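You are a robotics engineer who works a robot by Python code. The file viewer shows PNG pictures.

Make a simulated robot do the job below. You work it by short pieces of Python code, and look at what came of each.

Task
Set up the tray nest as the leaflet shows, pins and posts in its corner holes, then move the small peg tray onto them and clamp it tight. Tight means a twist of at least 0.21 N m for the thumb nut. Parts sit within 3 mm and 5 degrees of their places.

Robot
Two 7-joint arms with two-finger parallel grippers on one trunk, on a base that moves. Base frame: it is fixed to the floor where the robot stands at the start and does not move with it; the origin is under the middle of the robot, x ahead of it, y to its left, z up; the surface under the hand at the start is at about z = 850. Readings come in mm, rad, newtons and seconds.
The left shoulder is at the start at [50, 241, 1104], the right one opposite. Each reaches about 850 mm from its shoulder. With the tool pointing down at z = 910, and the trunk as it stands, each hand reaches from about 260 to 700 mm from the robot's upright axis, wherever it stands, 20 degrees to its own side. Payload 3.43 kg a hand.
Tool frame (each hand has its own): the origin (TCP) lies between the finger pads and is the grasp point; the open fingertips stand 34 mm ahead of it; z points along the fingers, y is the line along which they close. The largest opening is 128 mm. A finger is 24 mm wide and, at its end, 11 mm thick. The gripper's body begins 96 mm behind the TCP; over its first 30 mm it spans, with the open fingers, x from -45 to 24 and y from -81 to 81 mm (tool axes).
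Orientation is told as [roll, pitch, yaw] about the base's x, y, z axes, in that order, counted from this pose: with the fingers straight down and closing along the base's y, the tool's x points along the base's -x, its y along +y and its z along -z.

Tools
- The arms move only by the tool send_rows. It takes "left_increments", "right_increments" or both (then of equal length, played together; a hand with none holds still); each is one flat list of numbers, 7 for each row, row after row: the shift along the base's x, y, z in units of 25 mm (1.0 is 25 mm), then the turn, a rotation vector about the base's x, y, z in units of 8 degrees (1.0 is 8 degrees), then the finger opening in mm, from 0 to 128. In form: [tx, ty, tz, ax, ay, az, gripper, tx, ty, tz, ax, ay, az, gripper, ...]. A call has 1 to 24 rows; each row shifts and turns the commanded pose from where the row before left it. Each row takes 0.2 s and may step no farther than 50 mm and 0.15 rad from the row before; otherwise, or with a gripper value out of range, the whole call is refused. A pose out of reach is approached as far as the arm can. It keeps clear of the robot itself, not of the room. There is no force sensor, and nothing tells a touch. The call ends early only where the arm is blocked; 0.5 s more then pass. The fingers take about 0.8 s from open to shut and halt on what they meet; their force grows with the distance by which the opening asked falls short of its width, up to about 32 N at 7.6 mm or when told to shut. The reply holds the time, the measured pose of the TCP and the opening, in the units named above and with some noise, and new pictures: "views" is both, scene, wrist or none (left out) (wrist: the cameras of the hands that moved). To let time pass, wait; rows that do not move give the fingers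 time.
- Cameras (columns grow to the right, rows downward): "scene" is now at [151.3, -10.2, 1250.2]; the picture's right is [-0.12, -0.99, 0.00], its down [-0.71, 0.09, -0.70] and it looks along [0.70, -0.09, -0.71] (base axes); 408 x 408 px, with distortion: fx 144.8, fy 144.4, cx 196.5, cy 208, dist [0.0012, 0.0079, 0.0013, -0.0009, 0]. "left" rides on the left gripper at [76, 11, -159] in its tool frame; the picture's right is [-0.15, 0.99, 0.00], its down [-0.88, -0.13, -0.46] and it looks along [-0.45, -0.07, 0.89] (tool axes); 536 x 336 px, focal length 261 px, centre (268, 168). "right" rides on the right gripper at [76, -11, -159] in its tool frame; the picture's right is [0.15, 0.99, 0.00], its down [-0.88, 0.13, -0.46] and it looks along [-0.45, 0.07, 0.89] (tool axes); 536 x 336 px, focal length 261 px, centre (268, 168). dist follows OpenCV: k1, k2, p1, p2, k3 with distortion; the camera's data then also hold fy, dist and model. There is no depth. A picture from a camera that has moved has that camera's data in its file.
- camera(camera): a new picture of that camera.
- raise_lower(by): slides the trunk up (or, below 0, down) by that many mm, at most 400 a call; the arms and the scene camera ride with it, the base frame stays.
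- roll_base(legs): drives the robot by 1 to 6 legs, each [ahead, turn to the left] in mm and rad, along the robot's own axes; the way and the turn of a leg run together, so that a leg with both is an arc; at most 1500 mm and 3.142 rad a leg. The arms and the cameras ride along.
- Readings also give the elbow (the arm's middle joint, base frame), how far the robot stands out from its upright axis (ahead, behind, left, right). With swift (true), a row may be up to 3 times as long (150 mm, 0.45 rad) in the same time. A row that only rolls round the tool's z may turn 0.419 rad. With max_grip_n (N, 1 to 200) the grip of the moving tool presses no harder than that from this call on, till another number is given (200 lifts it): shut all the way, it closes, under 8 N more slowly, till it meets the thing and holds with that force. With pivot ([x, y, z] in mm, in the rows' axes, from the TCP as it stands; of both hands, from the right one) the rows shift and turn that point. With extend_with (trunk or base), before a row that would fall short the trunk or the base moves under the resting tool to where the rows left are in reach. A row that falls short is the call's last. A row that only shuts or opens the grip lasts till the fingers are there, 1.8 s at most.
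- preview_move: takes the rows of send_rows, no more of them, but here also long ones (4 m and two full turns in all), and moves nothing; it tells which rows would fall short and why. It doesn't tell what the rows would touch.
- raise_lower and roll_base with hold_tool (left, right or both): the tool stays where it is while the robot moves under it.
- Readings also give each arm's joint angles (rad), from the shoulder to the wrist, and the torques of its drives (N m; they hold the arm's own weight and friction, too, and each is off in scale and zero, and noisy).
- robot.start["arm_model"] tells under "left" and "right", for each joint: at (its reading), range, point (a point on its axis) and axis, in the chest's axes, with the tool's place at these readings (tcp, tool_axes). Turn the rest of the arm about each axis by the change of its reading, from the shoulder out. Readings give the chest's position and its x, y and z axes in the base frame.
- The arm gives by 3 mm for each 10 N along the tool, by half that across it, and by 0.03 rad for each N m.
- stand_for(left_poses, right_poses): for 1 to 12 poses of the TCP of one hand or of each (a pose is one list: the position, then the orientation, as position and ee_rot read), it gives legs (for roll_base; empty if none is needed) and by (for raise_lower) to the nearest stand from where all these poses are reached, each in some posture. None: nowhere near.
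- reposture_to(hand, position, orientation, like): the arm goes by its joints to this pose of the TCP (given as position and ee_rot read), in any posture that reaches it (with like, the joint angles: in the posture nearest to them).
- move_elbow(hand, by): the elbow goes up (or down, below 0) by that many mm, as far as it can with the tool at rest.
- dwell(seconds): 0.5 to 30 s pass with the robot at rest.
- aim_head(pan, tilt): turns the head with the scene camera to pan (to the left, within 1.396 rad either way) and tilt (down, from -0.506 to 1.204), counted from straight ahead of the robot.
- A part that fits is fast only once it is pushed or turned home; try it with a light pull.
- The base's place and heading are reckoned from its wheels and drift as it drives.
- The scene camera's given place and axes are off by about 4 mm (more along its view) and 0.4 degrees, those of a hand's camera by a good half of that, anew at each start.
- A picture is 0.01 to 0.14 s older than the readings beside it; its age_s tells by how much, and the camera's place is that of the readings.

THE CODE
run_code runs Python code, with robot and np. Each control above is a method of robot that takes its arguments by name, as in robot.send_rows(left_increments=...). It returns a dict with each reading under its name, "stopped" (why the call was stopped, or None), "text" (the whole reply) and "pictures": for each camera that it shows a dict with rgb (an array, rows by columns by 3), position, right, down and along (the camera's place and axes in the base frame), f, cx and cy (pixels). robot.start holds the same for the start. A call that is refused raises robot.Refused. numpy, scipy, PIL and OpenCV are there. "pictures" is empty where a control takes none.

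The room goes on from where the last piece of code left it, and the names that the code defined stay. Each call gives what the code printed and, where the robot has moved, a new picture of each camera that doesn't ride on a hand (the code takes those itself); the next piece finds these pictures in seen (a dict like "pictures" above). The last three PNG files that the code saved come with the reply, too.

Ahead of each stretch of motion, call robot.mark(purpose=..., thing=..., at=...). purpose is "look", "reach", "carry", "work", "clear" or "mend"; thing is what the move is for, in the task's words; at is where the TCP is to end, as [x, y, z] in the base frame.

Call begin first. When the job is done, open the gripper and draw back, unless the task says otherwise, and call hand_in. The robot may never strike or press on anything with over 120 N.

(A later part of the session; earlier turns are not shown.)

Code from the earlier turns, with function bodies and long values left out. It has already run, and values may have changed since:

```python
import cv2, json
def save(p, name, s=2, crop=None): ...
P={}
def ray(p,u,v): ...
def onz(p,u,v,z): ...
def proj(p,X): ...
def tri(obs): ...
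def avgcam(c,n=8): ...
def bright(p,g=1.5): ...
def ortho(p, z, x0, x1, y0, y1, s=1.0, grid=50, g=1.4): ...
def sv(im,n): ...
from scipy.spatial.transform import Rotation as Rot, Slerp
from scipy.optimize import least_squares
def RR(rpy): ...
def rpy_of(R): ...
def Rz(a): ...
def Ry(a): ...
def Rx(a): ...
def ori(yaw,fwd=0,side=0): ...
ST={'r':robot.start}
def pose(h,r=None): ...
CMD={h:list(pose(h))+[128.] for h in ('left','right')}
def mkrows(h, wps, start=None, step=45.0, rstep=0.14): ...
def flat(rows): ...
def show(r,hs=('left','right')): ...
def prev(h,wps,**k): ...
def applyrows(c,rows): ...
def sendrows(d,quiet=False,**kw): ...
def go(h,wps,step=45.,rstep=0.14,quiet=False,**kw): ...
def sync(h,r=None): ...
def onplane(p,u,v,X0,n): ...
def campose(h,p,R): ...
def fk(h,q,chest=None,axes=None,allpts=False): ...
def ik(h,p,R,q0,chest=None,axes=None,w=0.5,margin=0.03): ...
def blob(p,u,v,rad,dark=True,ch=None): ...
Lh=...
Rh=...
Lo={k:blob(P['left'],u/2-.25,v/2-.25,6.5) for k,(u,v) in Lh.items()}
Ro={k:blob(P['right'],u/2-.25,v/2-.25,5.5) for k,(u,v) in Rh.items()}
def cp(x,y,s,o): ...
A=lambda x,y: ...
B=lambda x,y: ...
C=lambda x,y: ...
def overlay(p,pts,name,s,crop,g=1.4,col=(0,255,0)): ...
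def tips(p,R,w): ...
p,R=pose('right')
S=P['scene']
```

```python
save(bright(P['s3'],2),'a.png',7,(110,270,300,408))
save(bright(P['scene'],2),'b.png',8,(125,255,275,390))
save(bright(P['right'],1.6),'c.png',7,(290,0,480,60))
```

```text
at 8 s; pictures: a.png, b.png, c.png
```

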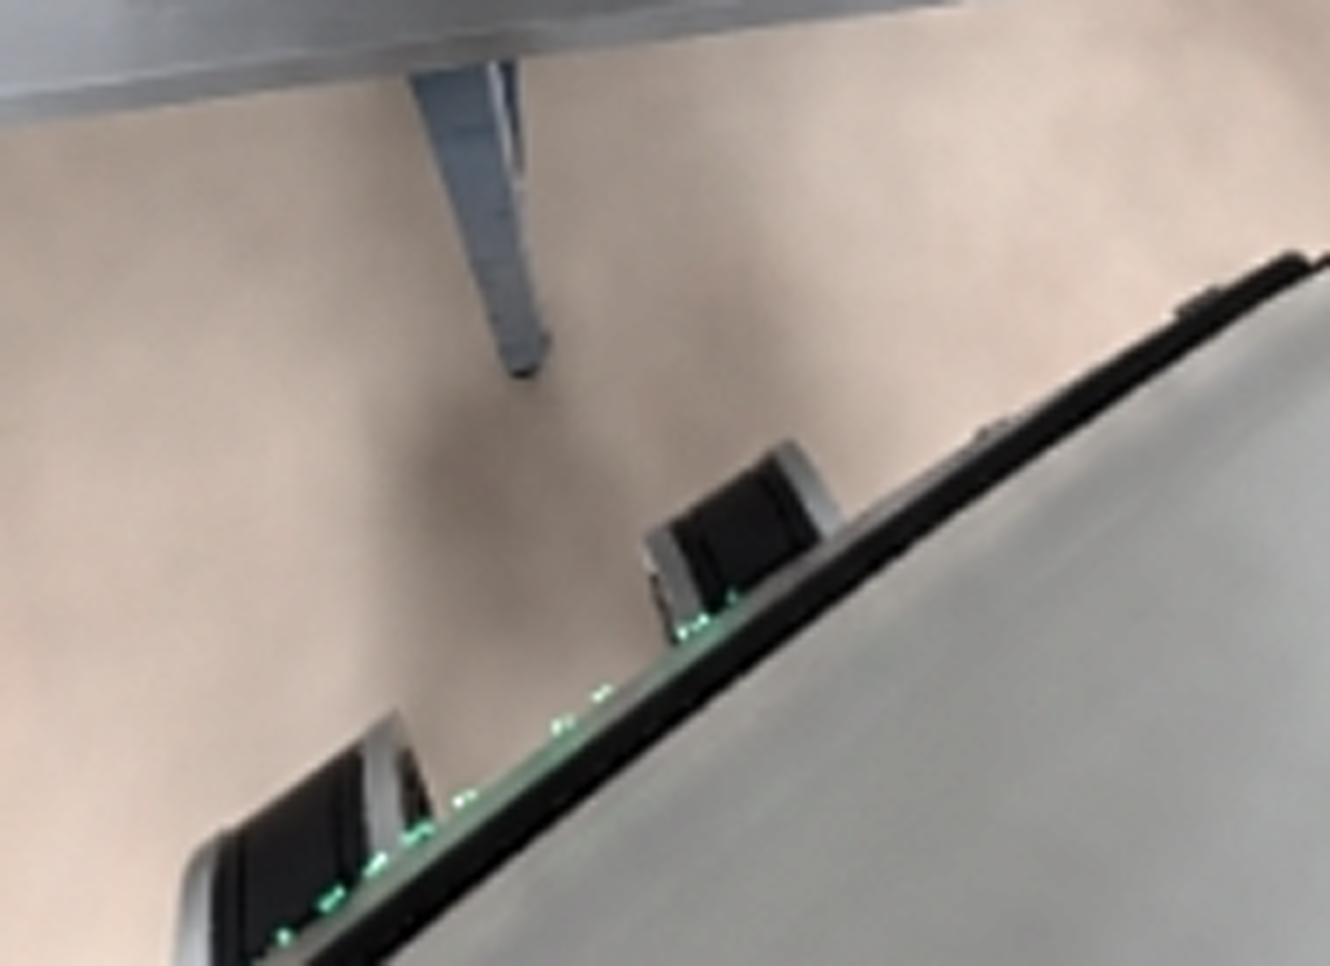

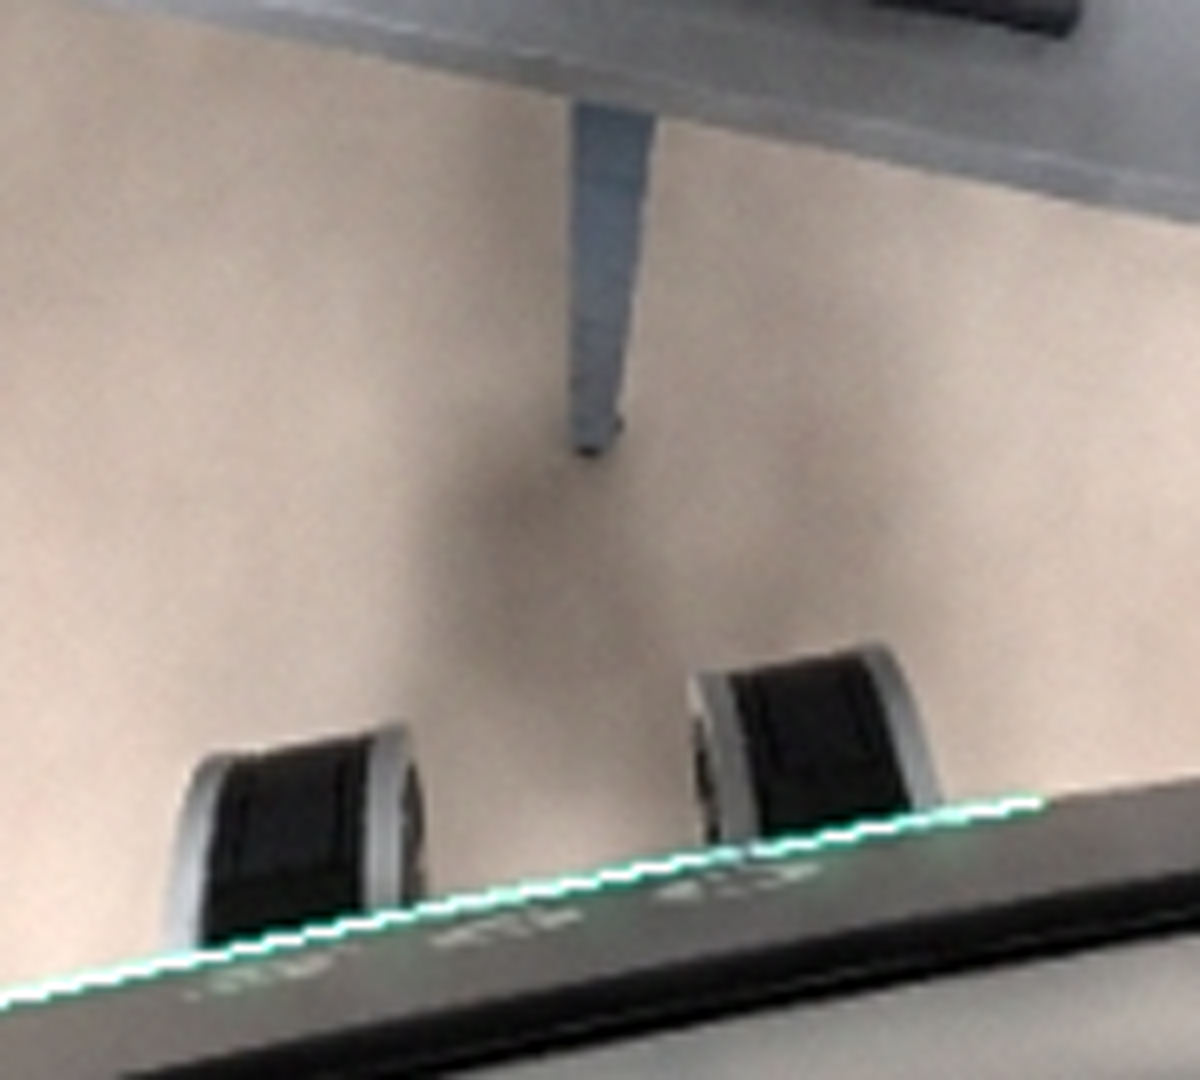

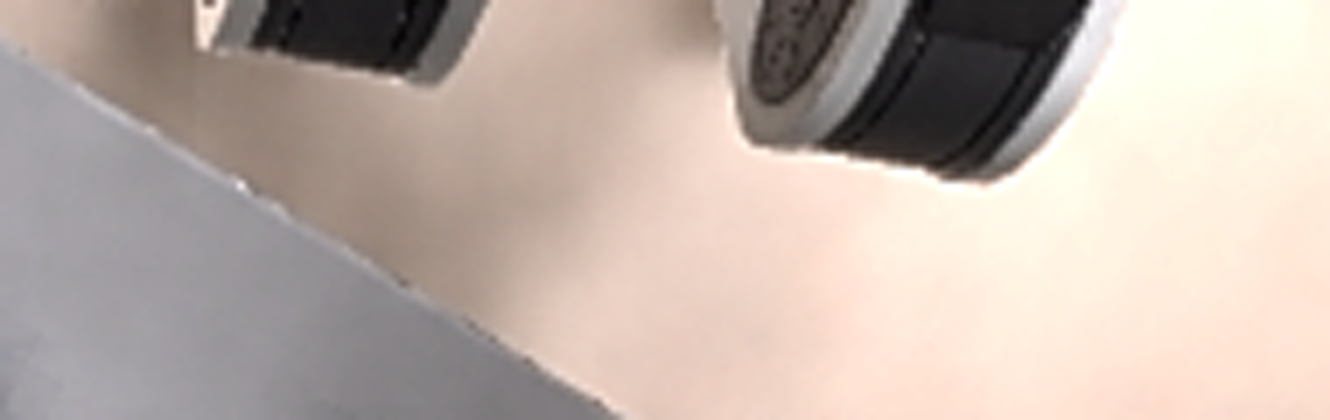

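```python
B=lambda x,y:(P['scene'],*cp(x,y,8,(125,255)))
C=lambda x,y:(P['right'],*cp(x,y,7,(290,0)))
print(tri([B(205,757),C(990,183)]),tri([B(405,723),C(750,143)]),tri([B(692,676),C(440,85)]),tri([B(885,645),C(205,50)]))
print(tri([B(225,757),C(950,180)]),tri([B(370,733),C(820,150)]),tri([B(727,675),C(405,75)]),tri([B(863,652),C(255,50)]))
print(ray(*B(500,890)))
save(bright(P['left'],1.6),'c.png',7,(140,0,300,80))
```

```text
(array([186.52, 177.83, 410.26]), [0.94, 0.94]) (array([185.46,  77.96, 380.09]), [0.56, 0.56]) (array([184.92, -77.61, 403.31]), [1.22, 1.22]) (array([ 185.68, -184.68,  401.85]), [2.68, 2.68])
(array([185.77, 172.78, 384.99]), [0.52, 0.52]) (array([185.01,  93.3 , 416.82]), [2.05, 2.05]) (array([183.42, -95.67, 408.49]), [1.89, 1.89]) (array([ 184.24, -167.12,  425.13]), [3.43, 3.43])
(array([ 151.3,  -10.2, 1250.2]), array([-0.04,  0.05, -1.  ]))
at 8 s; pictures: c.png
```

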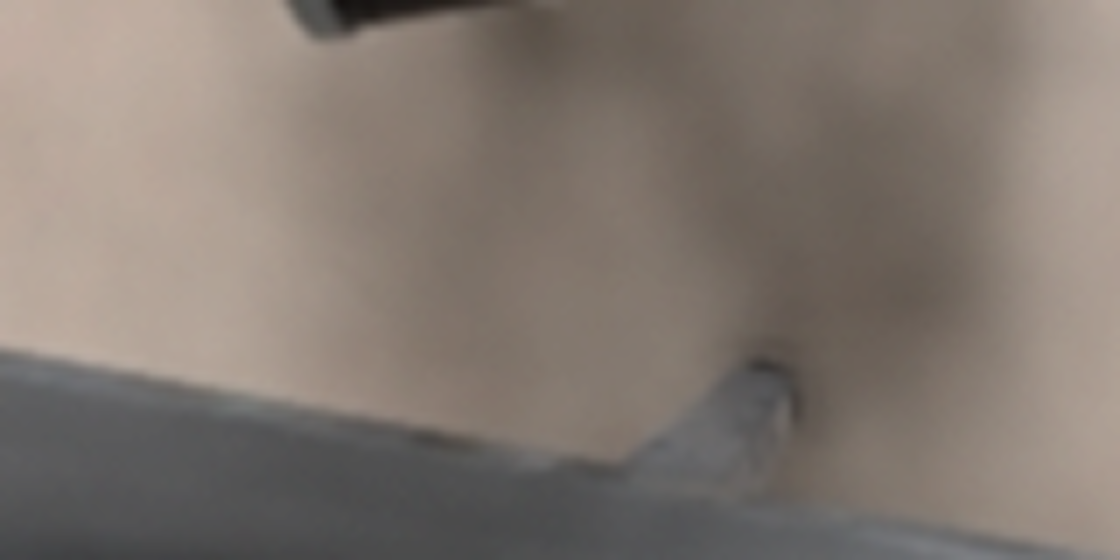

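```python
YAW=-18.6; Rb=ori(YAW)
wps=[((370,-470,1050),ori(-24,15),70),((323.3,-315.3,985),Rb,38)]
r=prev('right',wps)
VIEWS=[]
def snap(h,tag,n=6):
    rs=[robot.camera(camera=h) for i in range(n)]
    ps=[r['pictures'][h] for r in rs]
    p=dict(ps[-1]); p['rgb']=np.clip(np.mean([q['rgb'].astype(float) for q in ps],0)+.5,0,255).astype(np.uint8)
    for k in ('position','right','down','along'): p[k]=np.mean([q[k] for q in ps],0)
    if h!='scene':
        if h+'_position' in rs[-1]:
            p['tcp']=np.mean([r[h+'_position'] for r in rs],0); p['w']=rs[-1][h+'_width']
        else:
            p['tcp']=pose(h)[0]; p['w']=ST['r'][h+'_width']
    p['hand']=h; P[tag]=p; return p
if 'every row' in r['text']:
    robot.mark(purpose="reach",thing="first red pin",at=[323.3,-315.3,907])
    go('right',wps)
    p=snap('right','r1'); print(robot.camera(camera='right').keys())
    save(bright(p,1.3),'a.png',3)
```

```text
10 rows: every row is in reach
t 10.3 stopped None base [-2.5, 2.1, 0.0] chest [-0.3, 0.4, 1102.8]
right pos [ 323.  -313.5  984.9] rot [ -0.11   0.   -18.56] w 38.0 | err [-0.3  1.8 -0.1] [-0.11  0.04  0.04]
   q [-0.194, 2.065, 0.44, 2.22, -1.056, 1.445, -2.046] tq [6.62, 4.88, 3.78, -3.41, 0.12, 0.06, -0.1] elb [95.3, -512.2, 1249.2]
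dict_keys(['stopped', 'text', 'taken', 'pictures'])
at 10 s; pictures: scene, a.png
```

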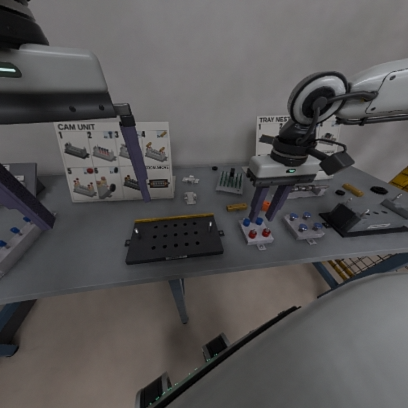

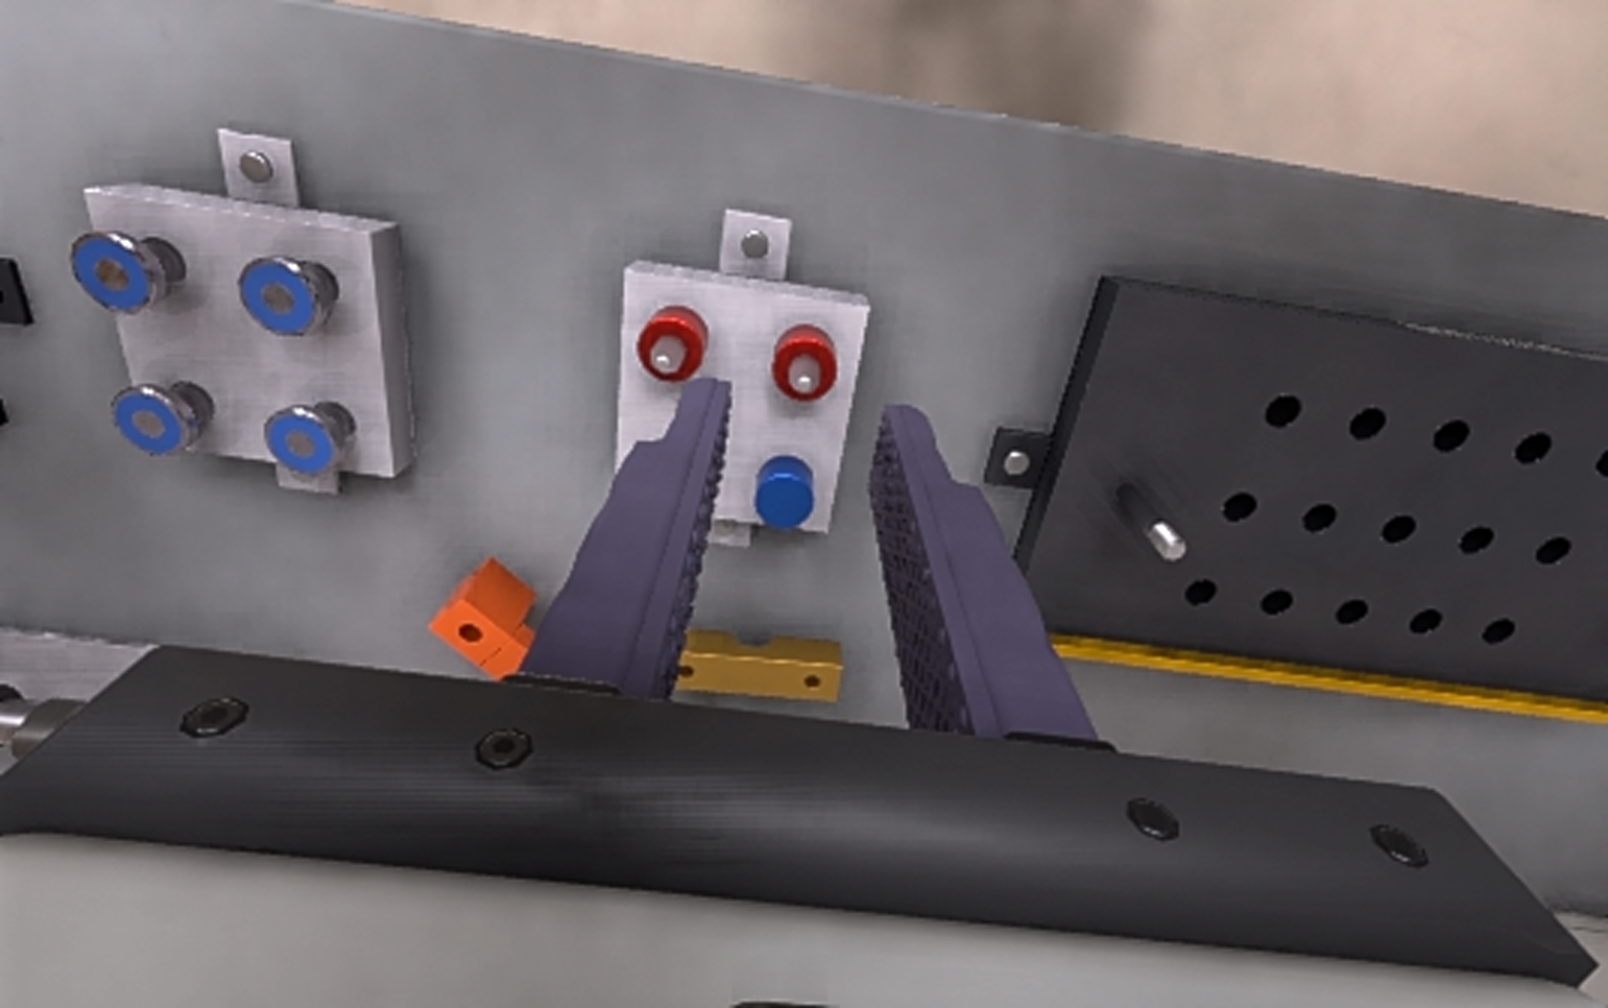

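```python
def camrel(c,p,R): 
    return R.T@(c['position']-p), R.T@np.stack([c['right'],c['down'],c['along']],1)
p,R=pose('right')
print(camrel(P['r1'],p,R)); print(camrel(P['right'],*pose('right',robot.start)))
print([robot.camera(camera='right')['pictures']['right']['position'] for i in range(3)])
r=robot.camera(camera='right'); print(r['text'],r['taken'])
pl0=np.array([434.45,-96.25,871.5]); 
def grid(c,yaw,px=33,py=40):
    f=np.array([np.cos(np.radians(yaw)),np.sin(np.radians(yaw)),0]); rt=np.array([f[1],-f[0],0])
    return {(i,j):c+rt*px*(i-2)+f*py*(j-1) for i in range(5) for j in range(3)}
G=grid(pl0,-18.6)
overlay(P['r1'],tips(p,R,38)+[(323.3,-315.3,903),(323.3,-315.3,889),(309.3,-358,903),(309.3,-358,889),(371.5,-331.2,889)],'a.png',9,(200,65,330,195),1.5)
overlay(P['r1'],list(G.values()),'b.png',7,(320,80,536,250),2)
```

```text
(array([  76.38,  -11.62, -160.38]), array([[ 0.15, -0.88, -0.45],
       [ 0.99,  0.13,  0.07],
       [ 0.  , -0.45,  0.89]]))
(array([  76.54,  -10.9 , -160.68]), array([[ 0.15, -0.88, -0.45],
       [ 0.99,  0.13,  0.07],
       [-0.  , -0.45,  0.89]]))
[array([ 247. , -299.9, 1145.3]), array([ 247. , -299.9, 1145.3]), array([ 247. , -299.9, 1145.3])]
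taken
at 10 s; pictures: a.png, b.png
```

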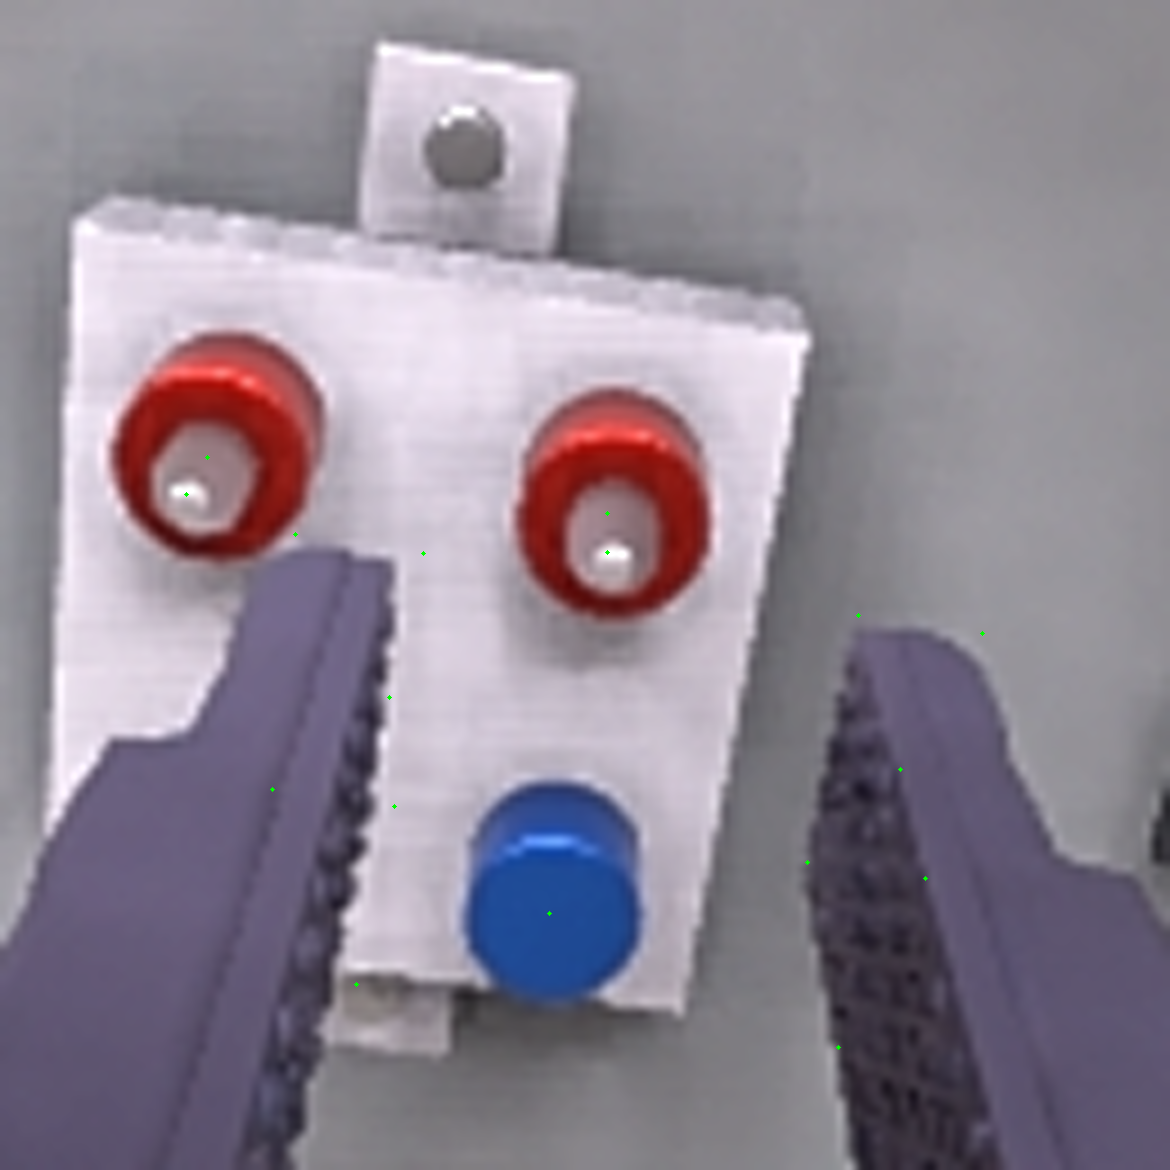

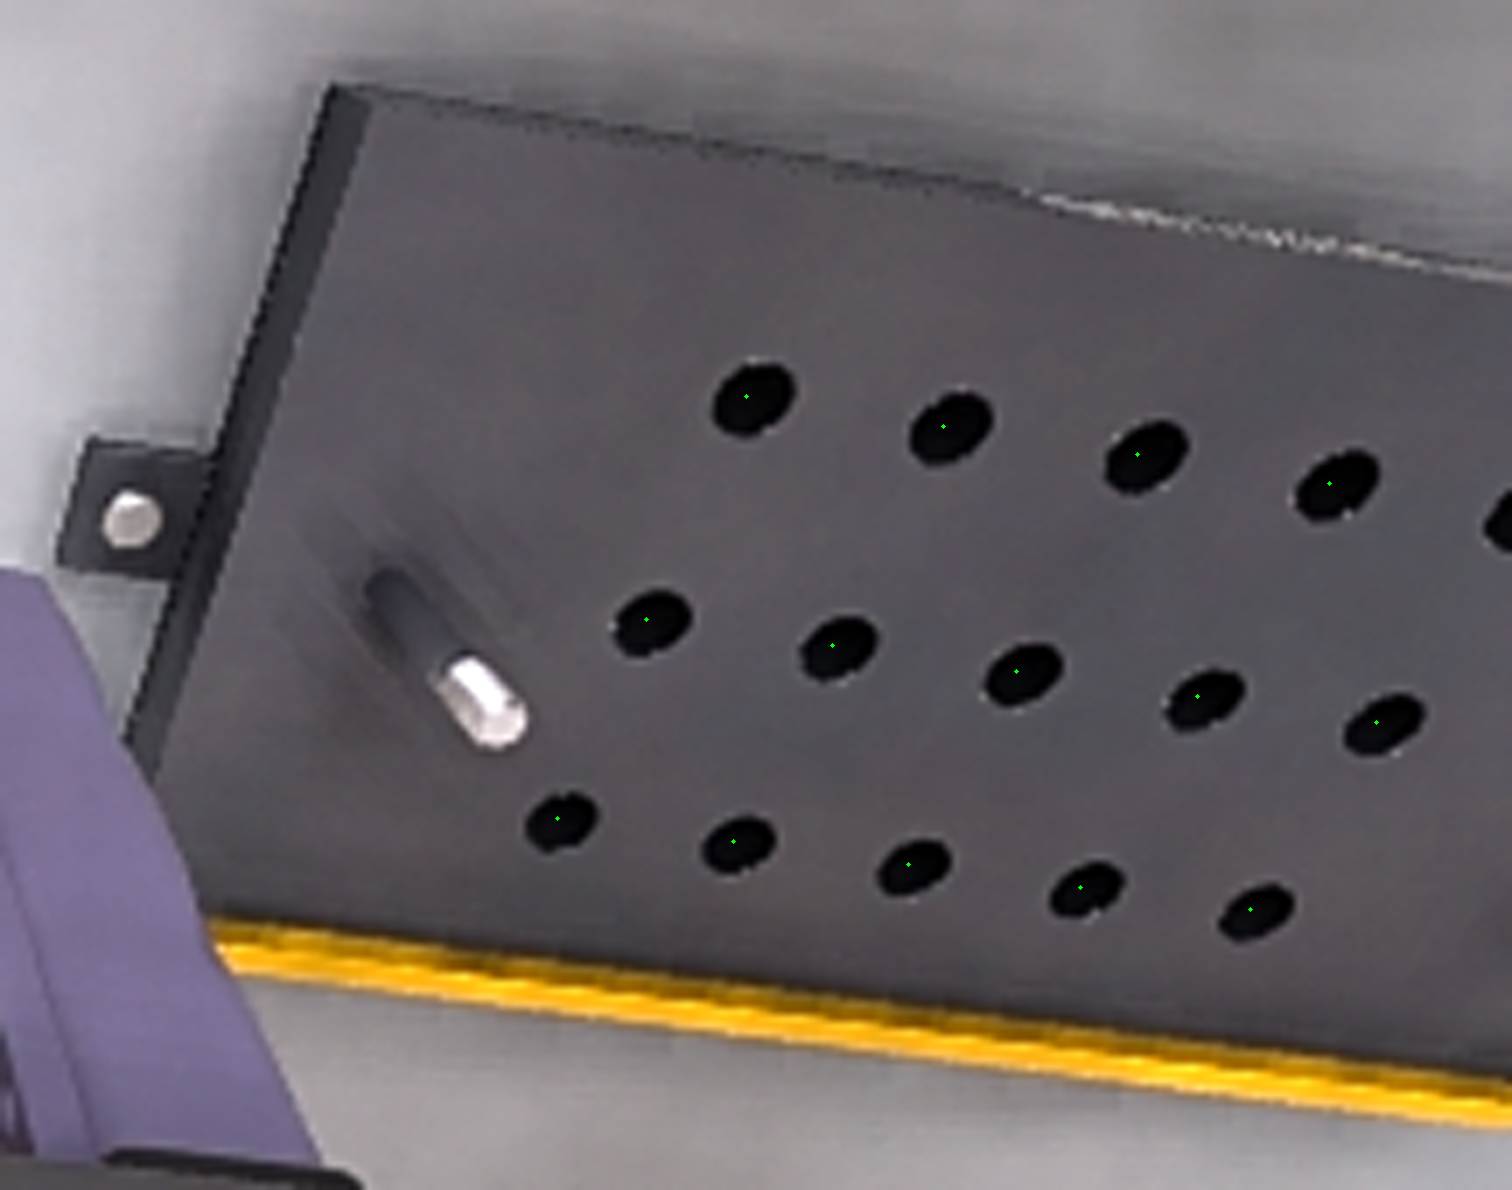

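```python
go('right',[((323.4,-315.0,930),Rb,32,2),((323.4,-315.0,909),Rb,32,2)])
p=snap('right','r2'); 
tp,R=pose('right')
overlay(p,tips(tp,R,32),'a.png',9,(200,65,330,195),1.5)
save(bright(p,1.3),'b.png',3)
print(camrel(p,tp,R))
```

```text
t 11.6 stopped None base [-2.5, 2.1, 0.0] chest [-0.3, 0.5, 1102.9]
right pos [ 321.8 -314.4  910. ] rot [ -0.06   0.11 -18.62] w 31.7 | err [-1.6  0.6  1. ] [-0.02  0.13 -0.02]
   q [-0.342, 2.035, 0.344, 2.3, -1.258, 1.262, -1.977] tq [6.91, 4.7, 3.8, -1.83, 0.02, 0.0, -0.06] elb [116.7, -516.7, 1233.9]
(array([  77.54,  -10.24, -158.84]), array([[ 0.15, -0.88, -0.45],
       [ 0.99,  0.13,  0.07],
       [-0.  , -0.46,  0.89]]))
at 12 s; pictures: scene, a.png, b.png
```

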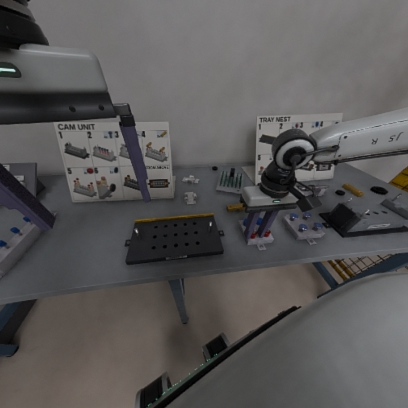

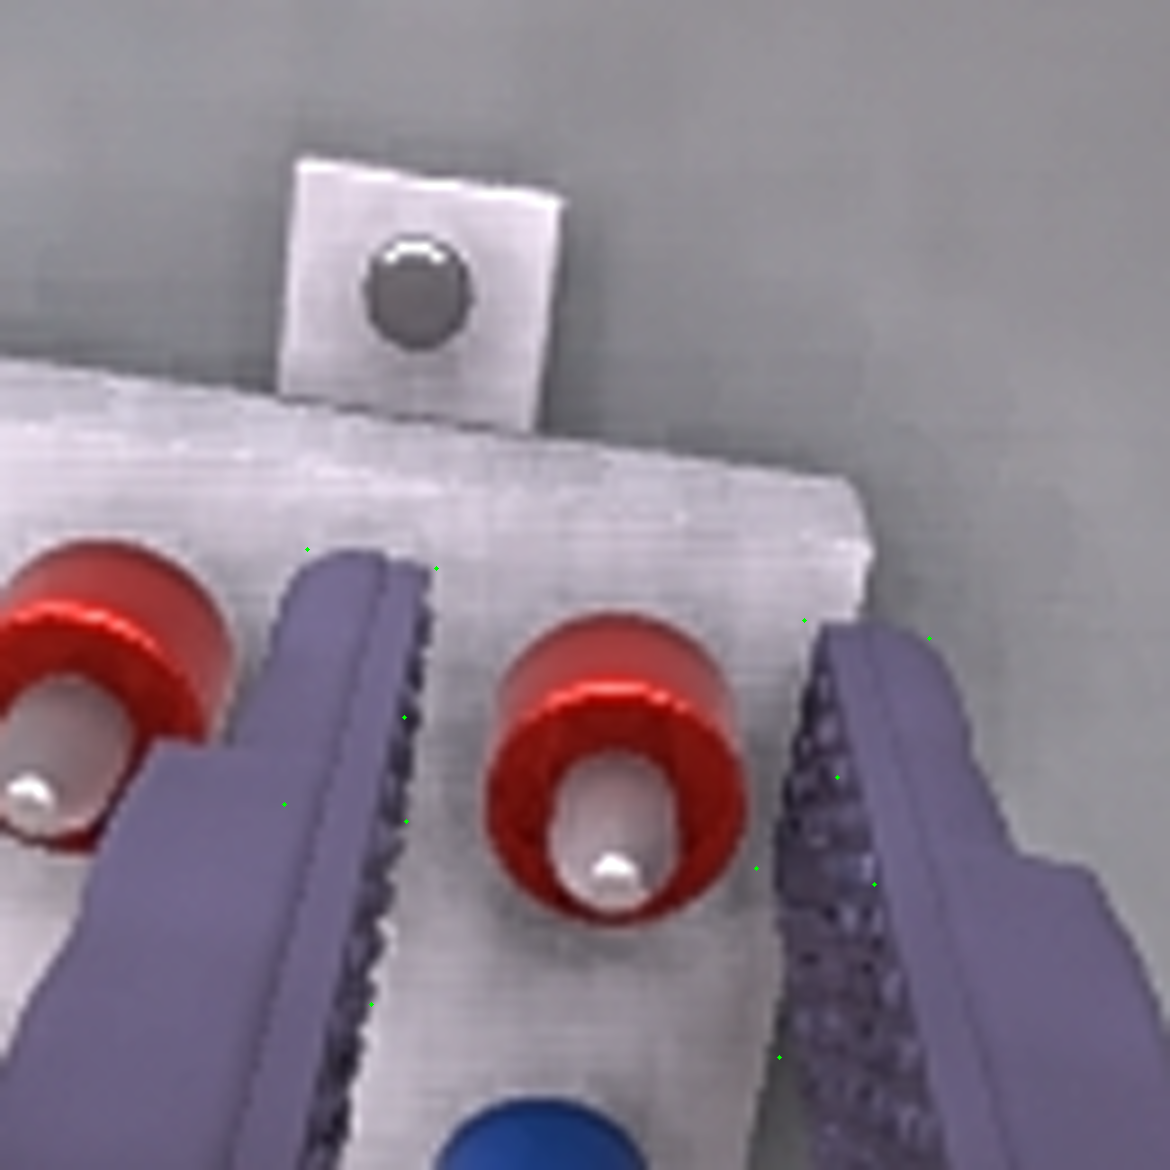

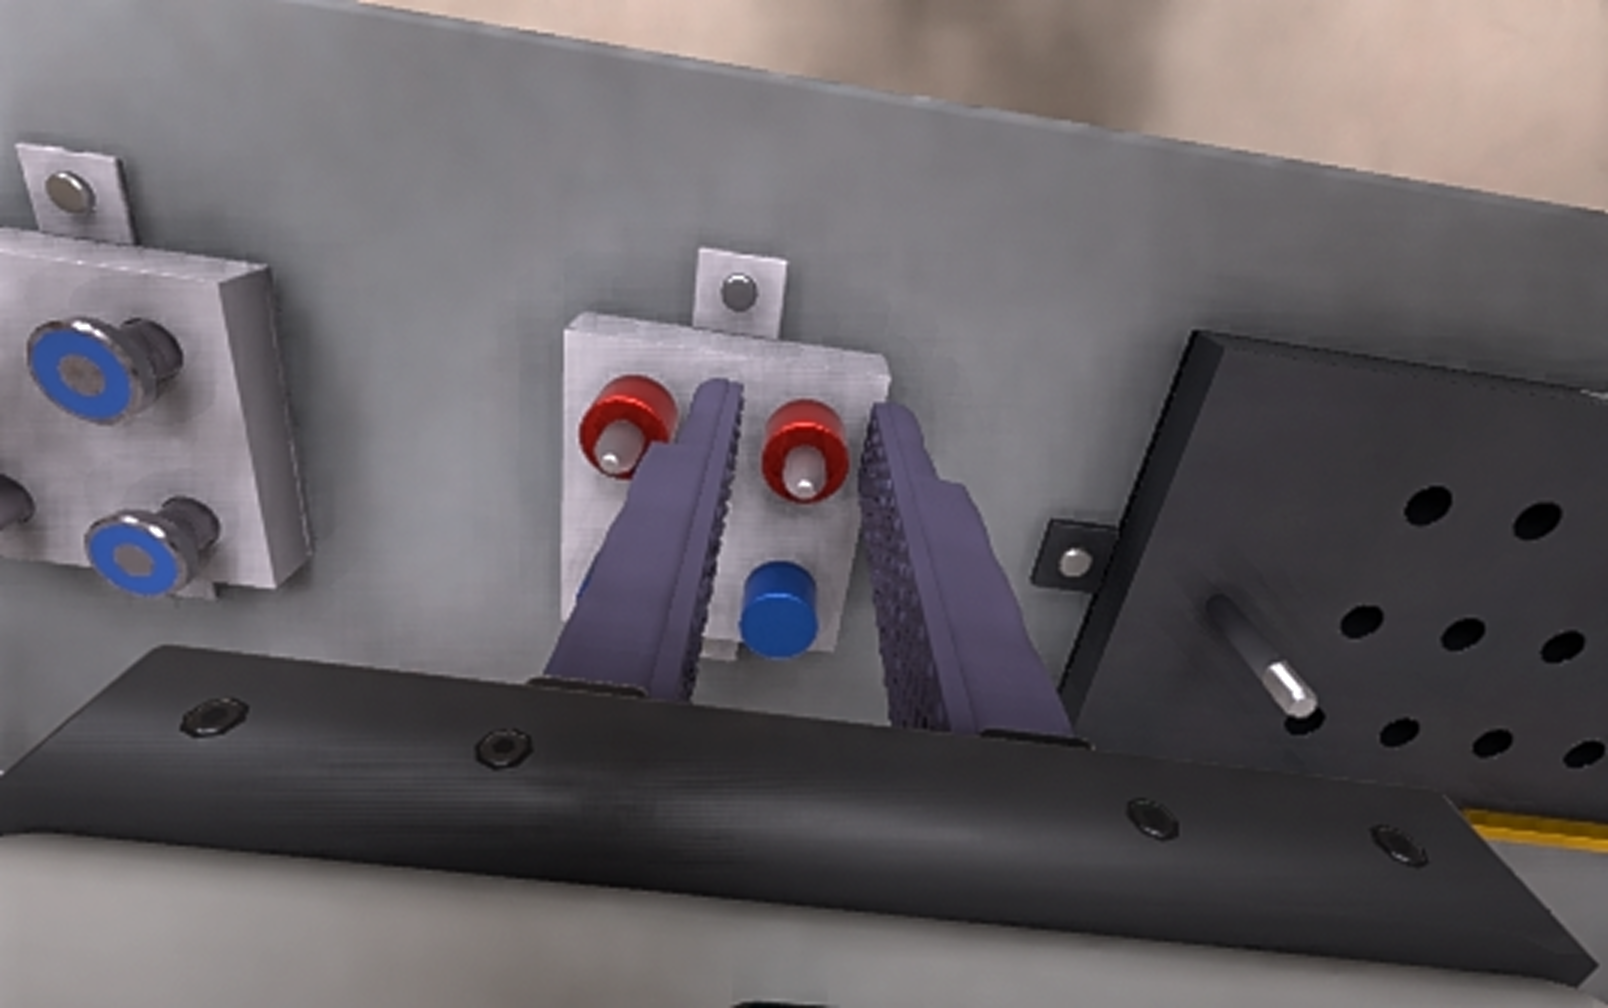

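```python
def patch(p,c,half,s=8):
    xs=np.arange(-half,half+1e-6,1/s); X,Y=np.meshgrid(xs,xs,indexing='ij')
    W=np.stack([c[0]+X.ravel(),c[1]+Y.ravel(),np.full(X.size,c[2])],1)
    uv=proj(p,W).reshape(X.shape+(2,)).astype(np.float32)
    h,w=p['rgb'].shape[:2]
    ok=uv[...,0].min()>0 and uv[...,0].max()<w-1 and uv[...,1].min()>0 and uv[...,1].max()<h-1
    return cv2.remap(p['rgb'].astype(np.float32),uv[...,0],uv[...,1],cv2.INTER_CUBIC),X,Y,ok
def hole(p,c,r=5.6,out=9.5):
    c=np.array(c,float)
    for it in range(3):
        im,X,Y,ok=patch(p,c,out,4)
        if not ok: return None
        g=im.mean(2); d=np.hypot(X,Y); ring=g[(d>out-1.5)&(d<=out)]; bg=np.median(ring); lo=np.percentile(g[d<r*.6],30)
        if bg-lo<8: return None
        a=np.clip(((bg-g)/(bg-lo)-.25)/.5,0,1)*(d<out-.5)
        c=c+[(a*X).sum()/a.sum(),(a*Y).sum()/a.sum(),0]
    dia=2*np.sqrt(a.sum()/16/np.pi)
    col=im[(d>out-1.5)&(d<=out)]
    return c,dia,ring.std()/bg,float(np.abs(col[:,2]-col[:,1]).max()/bg)
OBS={}
def addholes(tag,G,skip=(),verbose=True):
    OBS[tag]={}
    for k,c in G.items():
        if k in skip: continue
        h=hole(P[tag],c)
        if h is None: continue
        good=h[2]<.12 and 10<h[1]<12.2 and np.linalg.norm(h[0]-c)<4
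        if good: OBS[tag][k]=proj(P[tag],h[0])[0]
        if verbose: print(tag,k,(h[0]-c)[:2],np.round(h[1:],2),good)
P['right']['hand']='right';P['left']['hand']='left'
for t in ('right','left','r1','r2'): addholes(t,G)
```

```text
right (0, 0) [0.57 0.66] [11.64  0.04  0.09] True
right (0, 1) [0.5  0.38] [11.86  0.04  0.09] True
right (0, 2) [-1.2   0.62] [9.7  0.41 0.54] False
right (1, 0) [0.63 0.61] [12.07  0.04  0.09] True
right (1, 1) [0.48 0.29] [11.76  0.04  0.09] True
right (2, 0) [0.42 0.49] [11.67  0.05  0.1 ] True
right (2, 1) [0.62 0.16] [12.21  0.04  0.09] False
right (3, 0) [0.33 0.23] [12.04  0.03  0.09] True
right (3, 1) [0.41 0.18] [12.08  0.04  0.08] True
right (3, 2) [ 0.46 -2.63] [8.35 0.14 0.34] False
right (4, 0) [0.31 0.32] [11.57  0.03  0.08] True
right (4, 1) [0.44 0.19] [11.78  0.04  0.09] True
right (4, 2) [0.62 0.05] [11.95  0.04  0.08] True
left (0, 0) [-0.04 -0.27] [11.    0.03  0.11] True
left (0, 1) [-0.69 -0.41] [11.06  0.02  0.09] True
left (0, 2) [-0.95 -0.39] [10.92  0.04  0.09] True
left (1, 0) [-0.2  -0.16] [10.92  0.02  0.1 ] True
left (1, 1) [-0.44 -0.19] [11.09  0.04  0.1 ] True
left (1, 2) [-0.75 -0.07] [11.25  0.02  0.07] True
left (2, 0) [-0.16 -0.03] [11.28  0.01  0.1 ] True
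left (2, 1) [-0.38 -0.04] [11.17  0.02  0.09] True
left (2, 2) [-0.62  0.  ] [11.32  0.04  0.08] True
left (3, 0) [0.05 0.07] [11.41  0.02  0.07] True
left (3, 1) [-0.46  0.25] [11.1   0.05  0.27] True
left (4, 0) [-0.08  0.35] [11.41  0.02  0.07] True
left (4, 1) [-0.4  0.3] [11.13  0.02  0.09] True
left (4, 2) [-1.56 -0.32] [9.81 0.27 0.44] False
r1 (0, 1) [0.91 1.49] [12.18  0.04  0.11] True
r1 (0, 2) [1.03 1.38] [12.36  0.04  0.09] False
r1 (1, 0) [0.78 1.48] [12.17  0.03  0.1 ] True
r1 (1, 1) [0.88 1.37] [11.99  0.03  0.1 ] True
r1 (1, 2) [0.89 1.27] [12.17  0.04  0.1 ] True
r1 (2, 0) [0.76 1.4 ] [12.25  0.03  0.12] False
r1 (2, 1) [0.87 1.31] [12.2   0.04  0.1 ] False
r1 (2, 2) [0.96 1.13] [12.22  0.04  0.08] False
r1 (3, 0) [0.77 1.22] [12.27  0.02  0.11] False
r1 (3, 1) [0.7  1.13] [12.09  0.03  0.1 ] True
r1 (3, 2) [0.98 0.94] [12.29  0.04  0.09] False
r1 (4, 0) [0.76 1.11] [12.26  0.03  0.09] False
r1 (4, 1) [0.85 1.03] [12.3   0.03  0.11] False
r1 (4, 2) [1.   0.83] [12.19  0.03  0.1 ] True
r2 (2, 1) [0.38 2.84] [12.29  0.03  0.12] False
r2 (2, 2) [0.63 2.65] [12.3   0.04  0.08] False
r2 (3, 0) [0.27 2.74] [12.4   0.02  0.11] False
r2 (3, 1) [0.32 2.51] [12.3   0.02  0.11] False
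r2 (3, 2) [0.72 2.44] [12.28  0.04  0.11] False
r2 (4, 0) [0.2  2.47] [12.43  0.02  0.1 ] False
r2 (4, 1) [0.37 2.34] [12.28  0.02  0.11] False
r2 (4, 2) [1.6  2.48] [10.67  0.68  0.11] False
at 12 s; pictures: none, as the robot has not moved
```

```python
def addholes(tag,G,skip=(),verbose=False):
    OBS.setdefault(tag,{})
    for k,c in G.items():
        if k in skip: continue
        h=hole(P[tag],c)
        if h is None: continue
        good=h[2]<.08 and 10.5<h[1]<13 and np.linalg.norm(h[0]-c)<5 and h[3]<.2
        if good: OBS[tag][k]=proj(P[tag],h[0])[0]
        if verbose: print(tag,k,(h[0]-c)[:2],np.round(h[1:],2),good)
OBS={}
for t in ('right','left','r1','r2'): addholes(t,G)
def sample(im,uv):
    return cv2.remap(im.astype(np.float32),uv[...,0].astype(np.float32),uv[...,1].astype(np.float32),cv2.INTER_CUBIC)
def circfit(p,c,r,ch,angs=None,w=2.5,sign=1):
    # edge of a level circle: ch falls (sign=1) outward. returns centre, radius, rms
    c=np.array(c,float); g=ch(p['rgb'].astype(float))
    angs=np.radians(np.arange(0,360,6) if angs is None else angs)
    for it in range(3):
        rr=np.arange(r-w,r+w,.05)
        W=c+np.stack([np.outer(np.cos(angs),rr),np.outer(np.sin(angs),rr),np.zeros((len(angs),len(rr)))],-1)
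        v=sample(g,proj(p,W.reshape(-1,3)).reshape(len(angs),len(rr),2))
        from scipy.ndimage import gaussian_filter1d
        d=-sign*gaussian_filter1d(v,6,axis=1,order=1,mode='nearest')
        i=d.argmax(1); E=np.stack([np.cos(angs)*rr[i],np.sin(angs)*rr[i]],1)
        s=least_squares(lambda x:np.r_[np.hypot(E[:,0]-x[0],E[:,1]-x[1])-x[2],.3*(x[2]-r0) if (r0:=circfit.r0) else 0],[0,0,r],loss='soft_l1',f_scale=.2) if False else least_squares(lambda x:np.hypot(E[:,0]-x[0],E[:,1]-x[1])-x[2],[0,0,r],loss='soft_l1',f_scale=.2)
        c=c+[s.x[0],s.x[1],0]; r=s.x[2]
    return c,round(r,2),round(float(np.median(np.abs(s.fun))),2)
red=lambda im:(im[...,0]-im[...,1])
blue=lambda im:(im[...,2]-im[...,0])
gray=lambda im:im.mean(2)
for t in ('right','r1','r2'):
    p=P[t]
    for n,c,ch in (('redL',(323.5,-315,889.5),red),('redR',(309.3,-358,889.5),red),('blueL',(371.5,-331,889.5),blue),('blueR',(357.5,-374,889.5),blue)):
        if t!='right' and n=='blueR': continue
        a0=np.degrees(np.arctan2(c[1]-p['position'][1],c[0]-p['position'][0]))
        print(t,n,circfit(p,c,10.7,ch,a0+np.arange(-95,96,5)))
    print(t,'screwH',circfit(p,(286.5,-326.5,854.5),5,gray,sign=-1,w=2),'screwP',circfit(p,(386.5,-238,854.5),5,gray,sign=1,w=2))
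```

```text
right redL (array([ 324.54, -315.34,  889.5 ]), np.float64(10.19), 0.21)
right redR (array([ 309.77, -358.53,  889.5 ]), np.float64(10.31), 0.29)
right blueL (array([ 372.17, -331.41,  889.5 ]), np.float64(9.87), 0.27)
right blueR (array([ 357.64, -374.66,  889.5 ]), np.float64(10.1), 0.38)
right screwH (array([ 286.86, -326.88,  854.5 ]), np.float64(4.55), 0.26) screwP (array([ 386.87, -240.13,  854.5 ]), np.float64(5.04), 0.09)
r1 redL (array([ 324.81, -314.97,  889.5 ]), np.float64(10.57), 0.14)
r1 redR (array([ 310.44, -357.84,  889.5 ]), np.float64(10.57), 0.18)
r1 blueL (array([ 372.89, -331.13,  889.5 ]), np.float64(10.3), 0.28)
r1 screwH (array([ 287.2 , -326.26,  854.5 ]), np.float64(4.75), 0.22) screwP (array([ 388.58, -239.17,  854.5 ]), np.float64(4.94), 0.09)
r2 redL (array([ 324.42, -313.69,  889.5 ]), np.float64(10.65), 0.17)
r2 redR (array([ 311.29, -359.3 ,  889.5 ]), np.float64(8.16), 0.54)
r2 blueL (array([ 371.83, -329.7 ,  889.5 ]), np.float64(10.78), 0.11)
r2 screwH (array([ 287.07, -325.04,  854.5 ]), np.float64(4.66), 0.28) screwP (array([ 388.6 , -237.43,  854.5 ]), np.float64(4.95), 0.12)
at 12 s; pictures: none, as the robot has not moved
```

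```python
def corr(p,dr=np.zeros(3),dp=np.zeros(3),cr=np.zeros(3)):
    M=np.stack([p['right'],p['down'],p['along']],1)
    U,_,Vt=np.linalg.svd(M); M=U@Vt
    M=Rot.from_rotvec(dr).as_matrix()@M@Rot.from_rotvec(cr).as_matrix()
    q=dict(p); q['position']=p['position']+dp; q['right'],q['down'],q['along']=M.T
    return q
PT0={'redL':(324.5,-315,889.5),'redR':(310,-358,889.5),'blueL':(372,-331,889.5),'blueR':(357.6,-374.6,889.5),'screwH':(287,-326.5,854.5),'screwP':(388,-239,854.5)}
def addcirc(t,n,c,r,ch,far=True,**k):
    p=P[t]; a0=np.degrees(np.arctan2(c[1]-p['position'][1],c[0]-p['position'][0]))
    res=circfit(p,c,r,ch,a0+np.arange(-95,96,5) if far else None,**k)
    OBS.setdefault(t,{})[n]=proj(p,res[0])[0]; return res
for t,ns in (('right',('redL','redR','blueL','blueR')),('r1',('redL','redR','blueL')),('r2',('redL','blueL'))):
    for n in ns: addcirc(t,n,PT0[n],10.6,red if 'red' in n else blue)
    addcirc(t,'screwH',PT0['screwH'],4.8,gray,False,sign=-1,w=2); addcirc(t,'screwP',PT0['screwP'],5,gray,False,w=2)
for n in ('blueL','blueR'): print(addcirc('left',n,PT0[n],10.6,blue))
def bundle(tags,PT0,fixpitch=True):
    names=list(PT0)
    x0=np.r_[434.9,-95.5,871.5,-18.6,33,40,np.zeros(6),np.zeros(6*len(tags)),np.ravel([PT0[n] for n in names])]
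    def un(x):
        pts=grid(x[:3],x[3],x[4],x[5]); o=12+6*len(tags)
        for i,n in enumerate(names): pts[n]=x[o+3*i:o+3*i+3]
        cr={'right':np.radians(x[6:9]),'left':np.radians(x[9:12])}
        cams={t:corr(P[t],np.radians(x[12+6*i+3:12+6*i+6]),x[12+6*i:12+6*i+3],cr[P[t]['hand']]) for i,t in enumerate(tags)}
        return pts,cams,cr
    def f(x):
        pts,cams,cr=un(x); r=[x[6:12]/.25,(x[4:6]-[33,40])/(.01 if fixpitch else 2)]
        for i,t in enumerate(tags):
            r.append(x[12+6*i:12+6*i+3]/(.7 if P[t]['hand']=='right' else 2.5)); r.append(x[15+6*i:18+6*i]/.07)
            ks=[k for k in OBS[t] if k in pts]
            sg=np.array([.1 if isinstance(k,tuple) else .25 for k in ks])[:,None]
            r.append(((proj(cams[t],[pts[k] for k in ks])-np.array([OBS[t][k] for k in ks]))/sg).ravel())
        o=12+6*len(tags); r.append((x[o:]-x0[o:])/10)
        return np.concatenate(r)
    s=least_squares(f,x0,loss='soft_l1',f_scale=2)
    pts,cams,cr=un(s.x)
    print('plate',s.x[:6],'cr',s.x[6:12],'rms',np.sqrt(np.mean(s.fun**2)))
    for i,t in enumerate(tags): print(t,s.x[12+6*i:18+6*i])
    for n in names: print(n,pts[n])
    return pts,cams,cr
bundle(['right','left','r1','r2'],PT0,False)
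PTS,CAMS,CR=bundle(['right','left','r1','r2'],PT0)
```

```text
(array([ 371.26, -329.29,  889.5 ]), np.float64(9.62), 0.23)
(array([ 356.6 , -371.99,  889.5 ]), np.float64(9.87), 0.42)
plate [435.68 -95.32 872.65 -18.7   33.1   40.08] cr [-0.12  0.01  0.12 -0.11  0.15  0.03] rms 0.4292979435579673
right [-0.26  0.25 -0.13  0.02  0.01  0.03]
left [-0.7   1.02  4.73  0.01 -0.01  0.  ]
r1 [-0.22  0.21 -0.26  0.03 -0.01 -0.  ]
r2 [ 0.56 -0.59  0.07 -0.05  0.   -0.04]
redL [ 324.98 -314.46  890.5 ]
redR [ 310.57 -357.4   889.89]
blueL [ 372.68 -330.63  890.06]
blueR [ 357.91 -373.66  889.96]
screwH [ 287.52 -325.57  856.69]
screwP [ 386.7  -239.84  859.53]
plate [435.35 -96.07 873.22 -18.7   33.    40.  ] cr [-0.13 -0.03  0.11 -0.16  0.13  0.03] rms 0.4344949936363869
right [-0.29  0.41 -0.41  0.02  0.02  0.04]
left [-0.95  0.11  4.01  0.01 -0.01  0.  ]
r1 [-0.19  0.19 -0.19  0.02 -0.02 -0.01]
r2 [ 0.59 -0.67  0.28 -0.05 -0.   -0.04]
redL [ 324.89 -314.66  891.  ]
redR [ 310.51 -357.54  890.33]
blueL [ 372.51 -330.81  890.58]
blueR [ 357.78 -373.79  890.42]
screwH [ 287.51 -325.77  857.15]
screwP [ 386.48 -240.21  860.14]
at 12 s; pictures: none, as the robot has not moved
```

```python
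fw=np.array([np.cos(np.radians(-18.7)),np.sin(np.radians(-18.7)),0]); lf=np.array([-fw[1],fw[0],0]); up=np.array([0,0,1.])
c=CMD['right'][0]+lf*1.0+fw*0.8-up*1
go('right',[(c,Rb,24),(c,Rb,0)])
def cam(h,tag,n=6):
    p=snap(h,tag,n); q=corr(p,cr=CR[h]); q['raw']=p; return q
def tcp_from(p,h=None):
    h=h or p['hand']; s=1 if h=='left' else -1
    Mt=camrel(P[h],*pose(h,robot.start))[1]
    raw=p.get('raw',p); R=np.stack([raw['right'],raw['down'],raw['along']],1)@Mt.T
    return p['position']-R@np.array([76.5,s*11.,-159.5]),R
p=cam('right','r3'); print(tcp_from(p),CMD['right'][0])
addholes('r3',grid(PTS[(2,1)],-18.7))
print(addcirc('r3','redL',PTS['redL'],10.6,red),addcirc('r3','blueL',PTS['blueL'],10.6,blue),addcirc('r3','screwH',PTS['screwH'],4.8,gray,False,sign=-1,w=2),addcirc('r3','screwP',PTS['screwP'],5,gray,False,w=2))
overlay(p,[],'a.png',9,(200,65,330,195),1.5)
```

```text
t 12.2 stopped None base [-2.5, 2.1, 0.0] chest [-0.3, 0.5, 1102.9]
right pos [ 324.9 -313.7  909.4] rot [ -0.06   0.11 -18.62] w 20.9 | err [0.42 0.61 1.4 ] [-0.02  0.13 -0.02]
   q [-0.353, 2.04, 0.347, 2.297, -1.258, 1.255, -1.977] tq [7.13, 4.65, 4.0, -2.09, 0.07, 0.07, -0.07] elb [117.8, -512.6, 1229.4]
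(array([ 324.54, -313.5 ,  908.17]), array([[-0.95,  0.32,  0.  ],
       [ 0.32,  0.95, -0.  ],
       [-0.  , -0.  , -1.  ]])) [ 324.48 -314.31  908.  ]
(array([ 325.83, -314.46,  891.  ]), np.float64(10.53), 0.1) (array([ 373.52, -330.19,  890.58]), np.float64(10.42), 0.16) (array([ 288.53, -325.53,  857.15]), np.float64(4.74), 0.15) (array([ 386.89, -239.93,  860.14]), np.float64(4.86), 0.1)
at 12 s; pictures: scene, a.png
```

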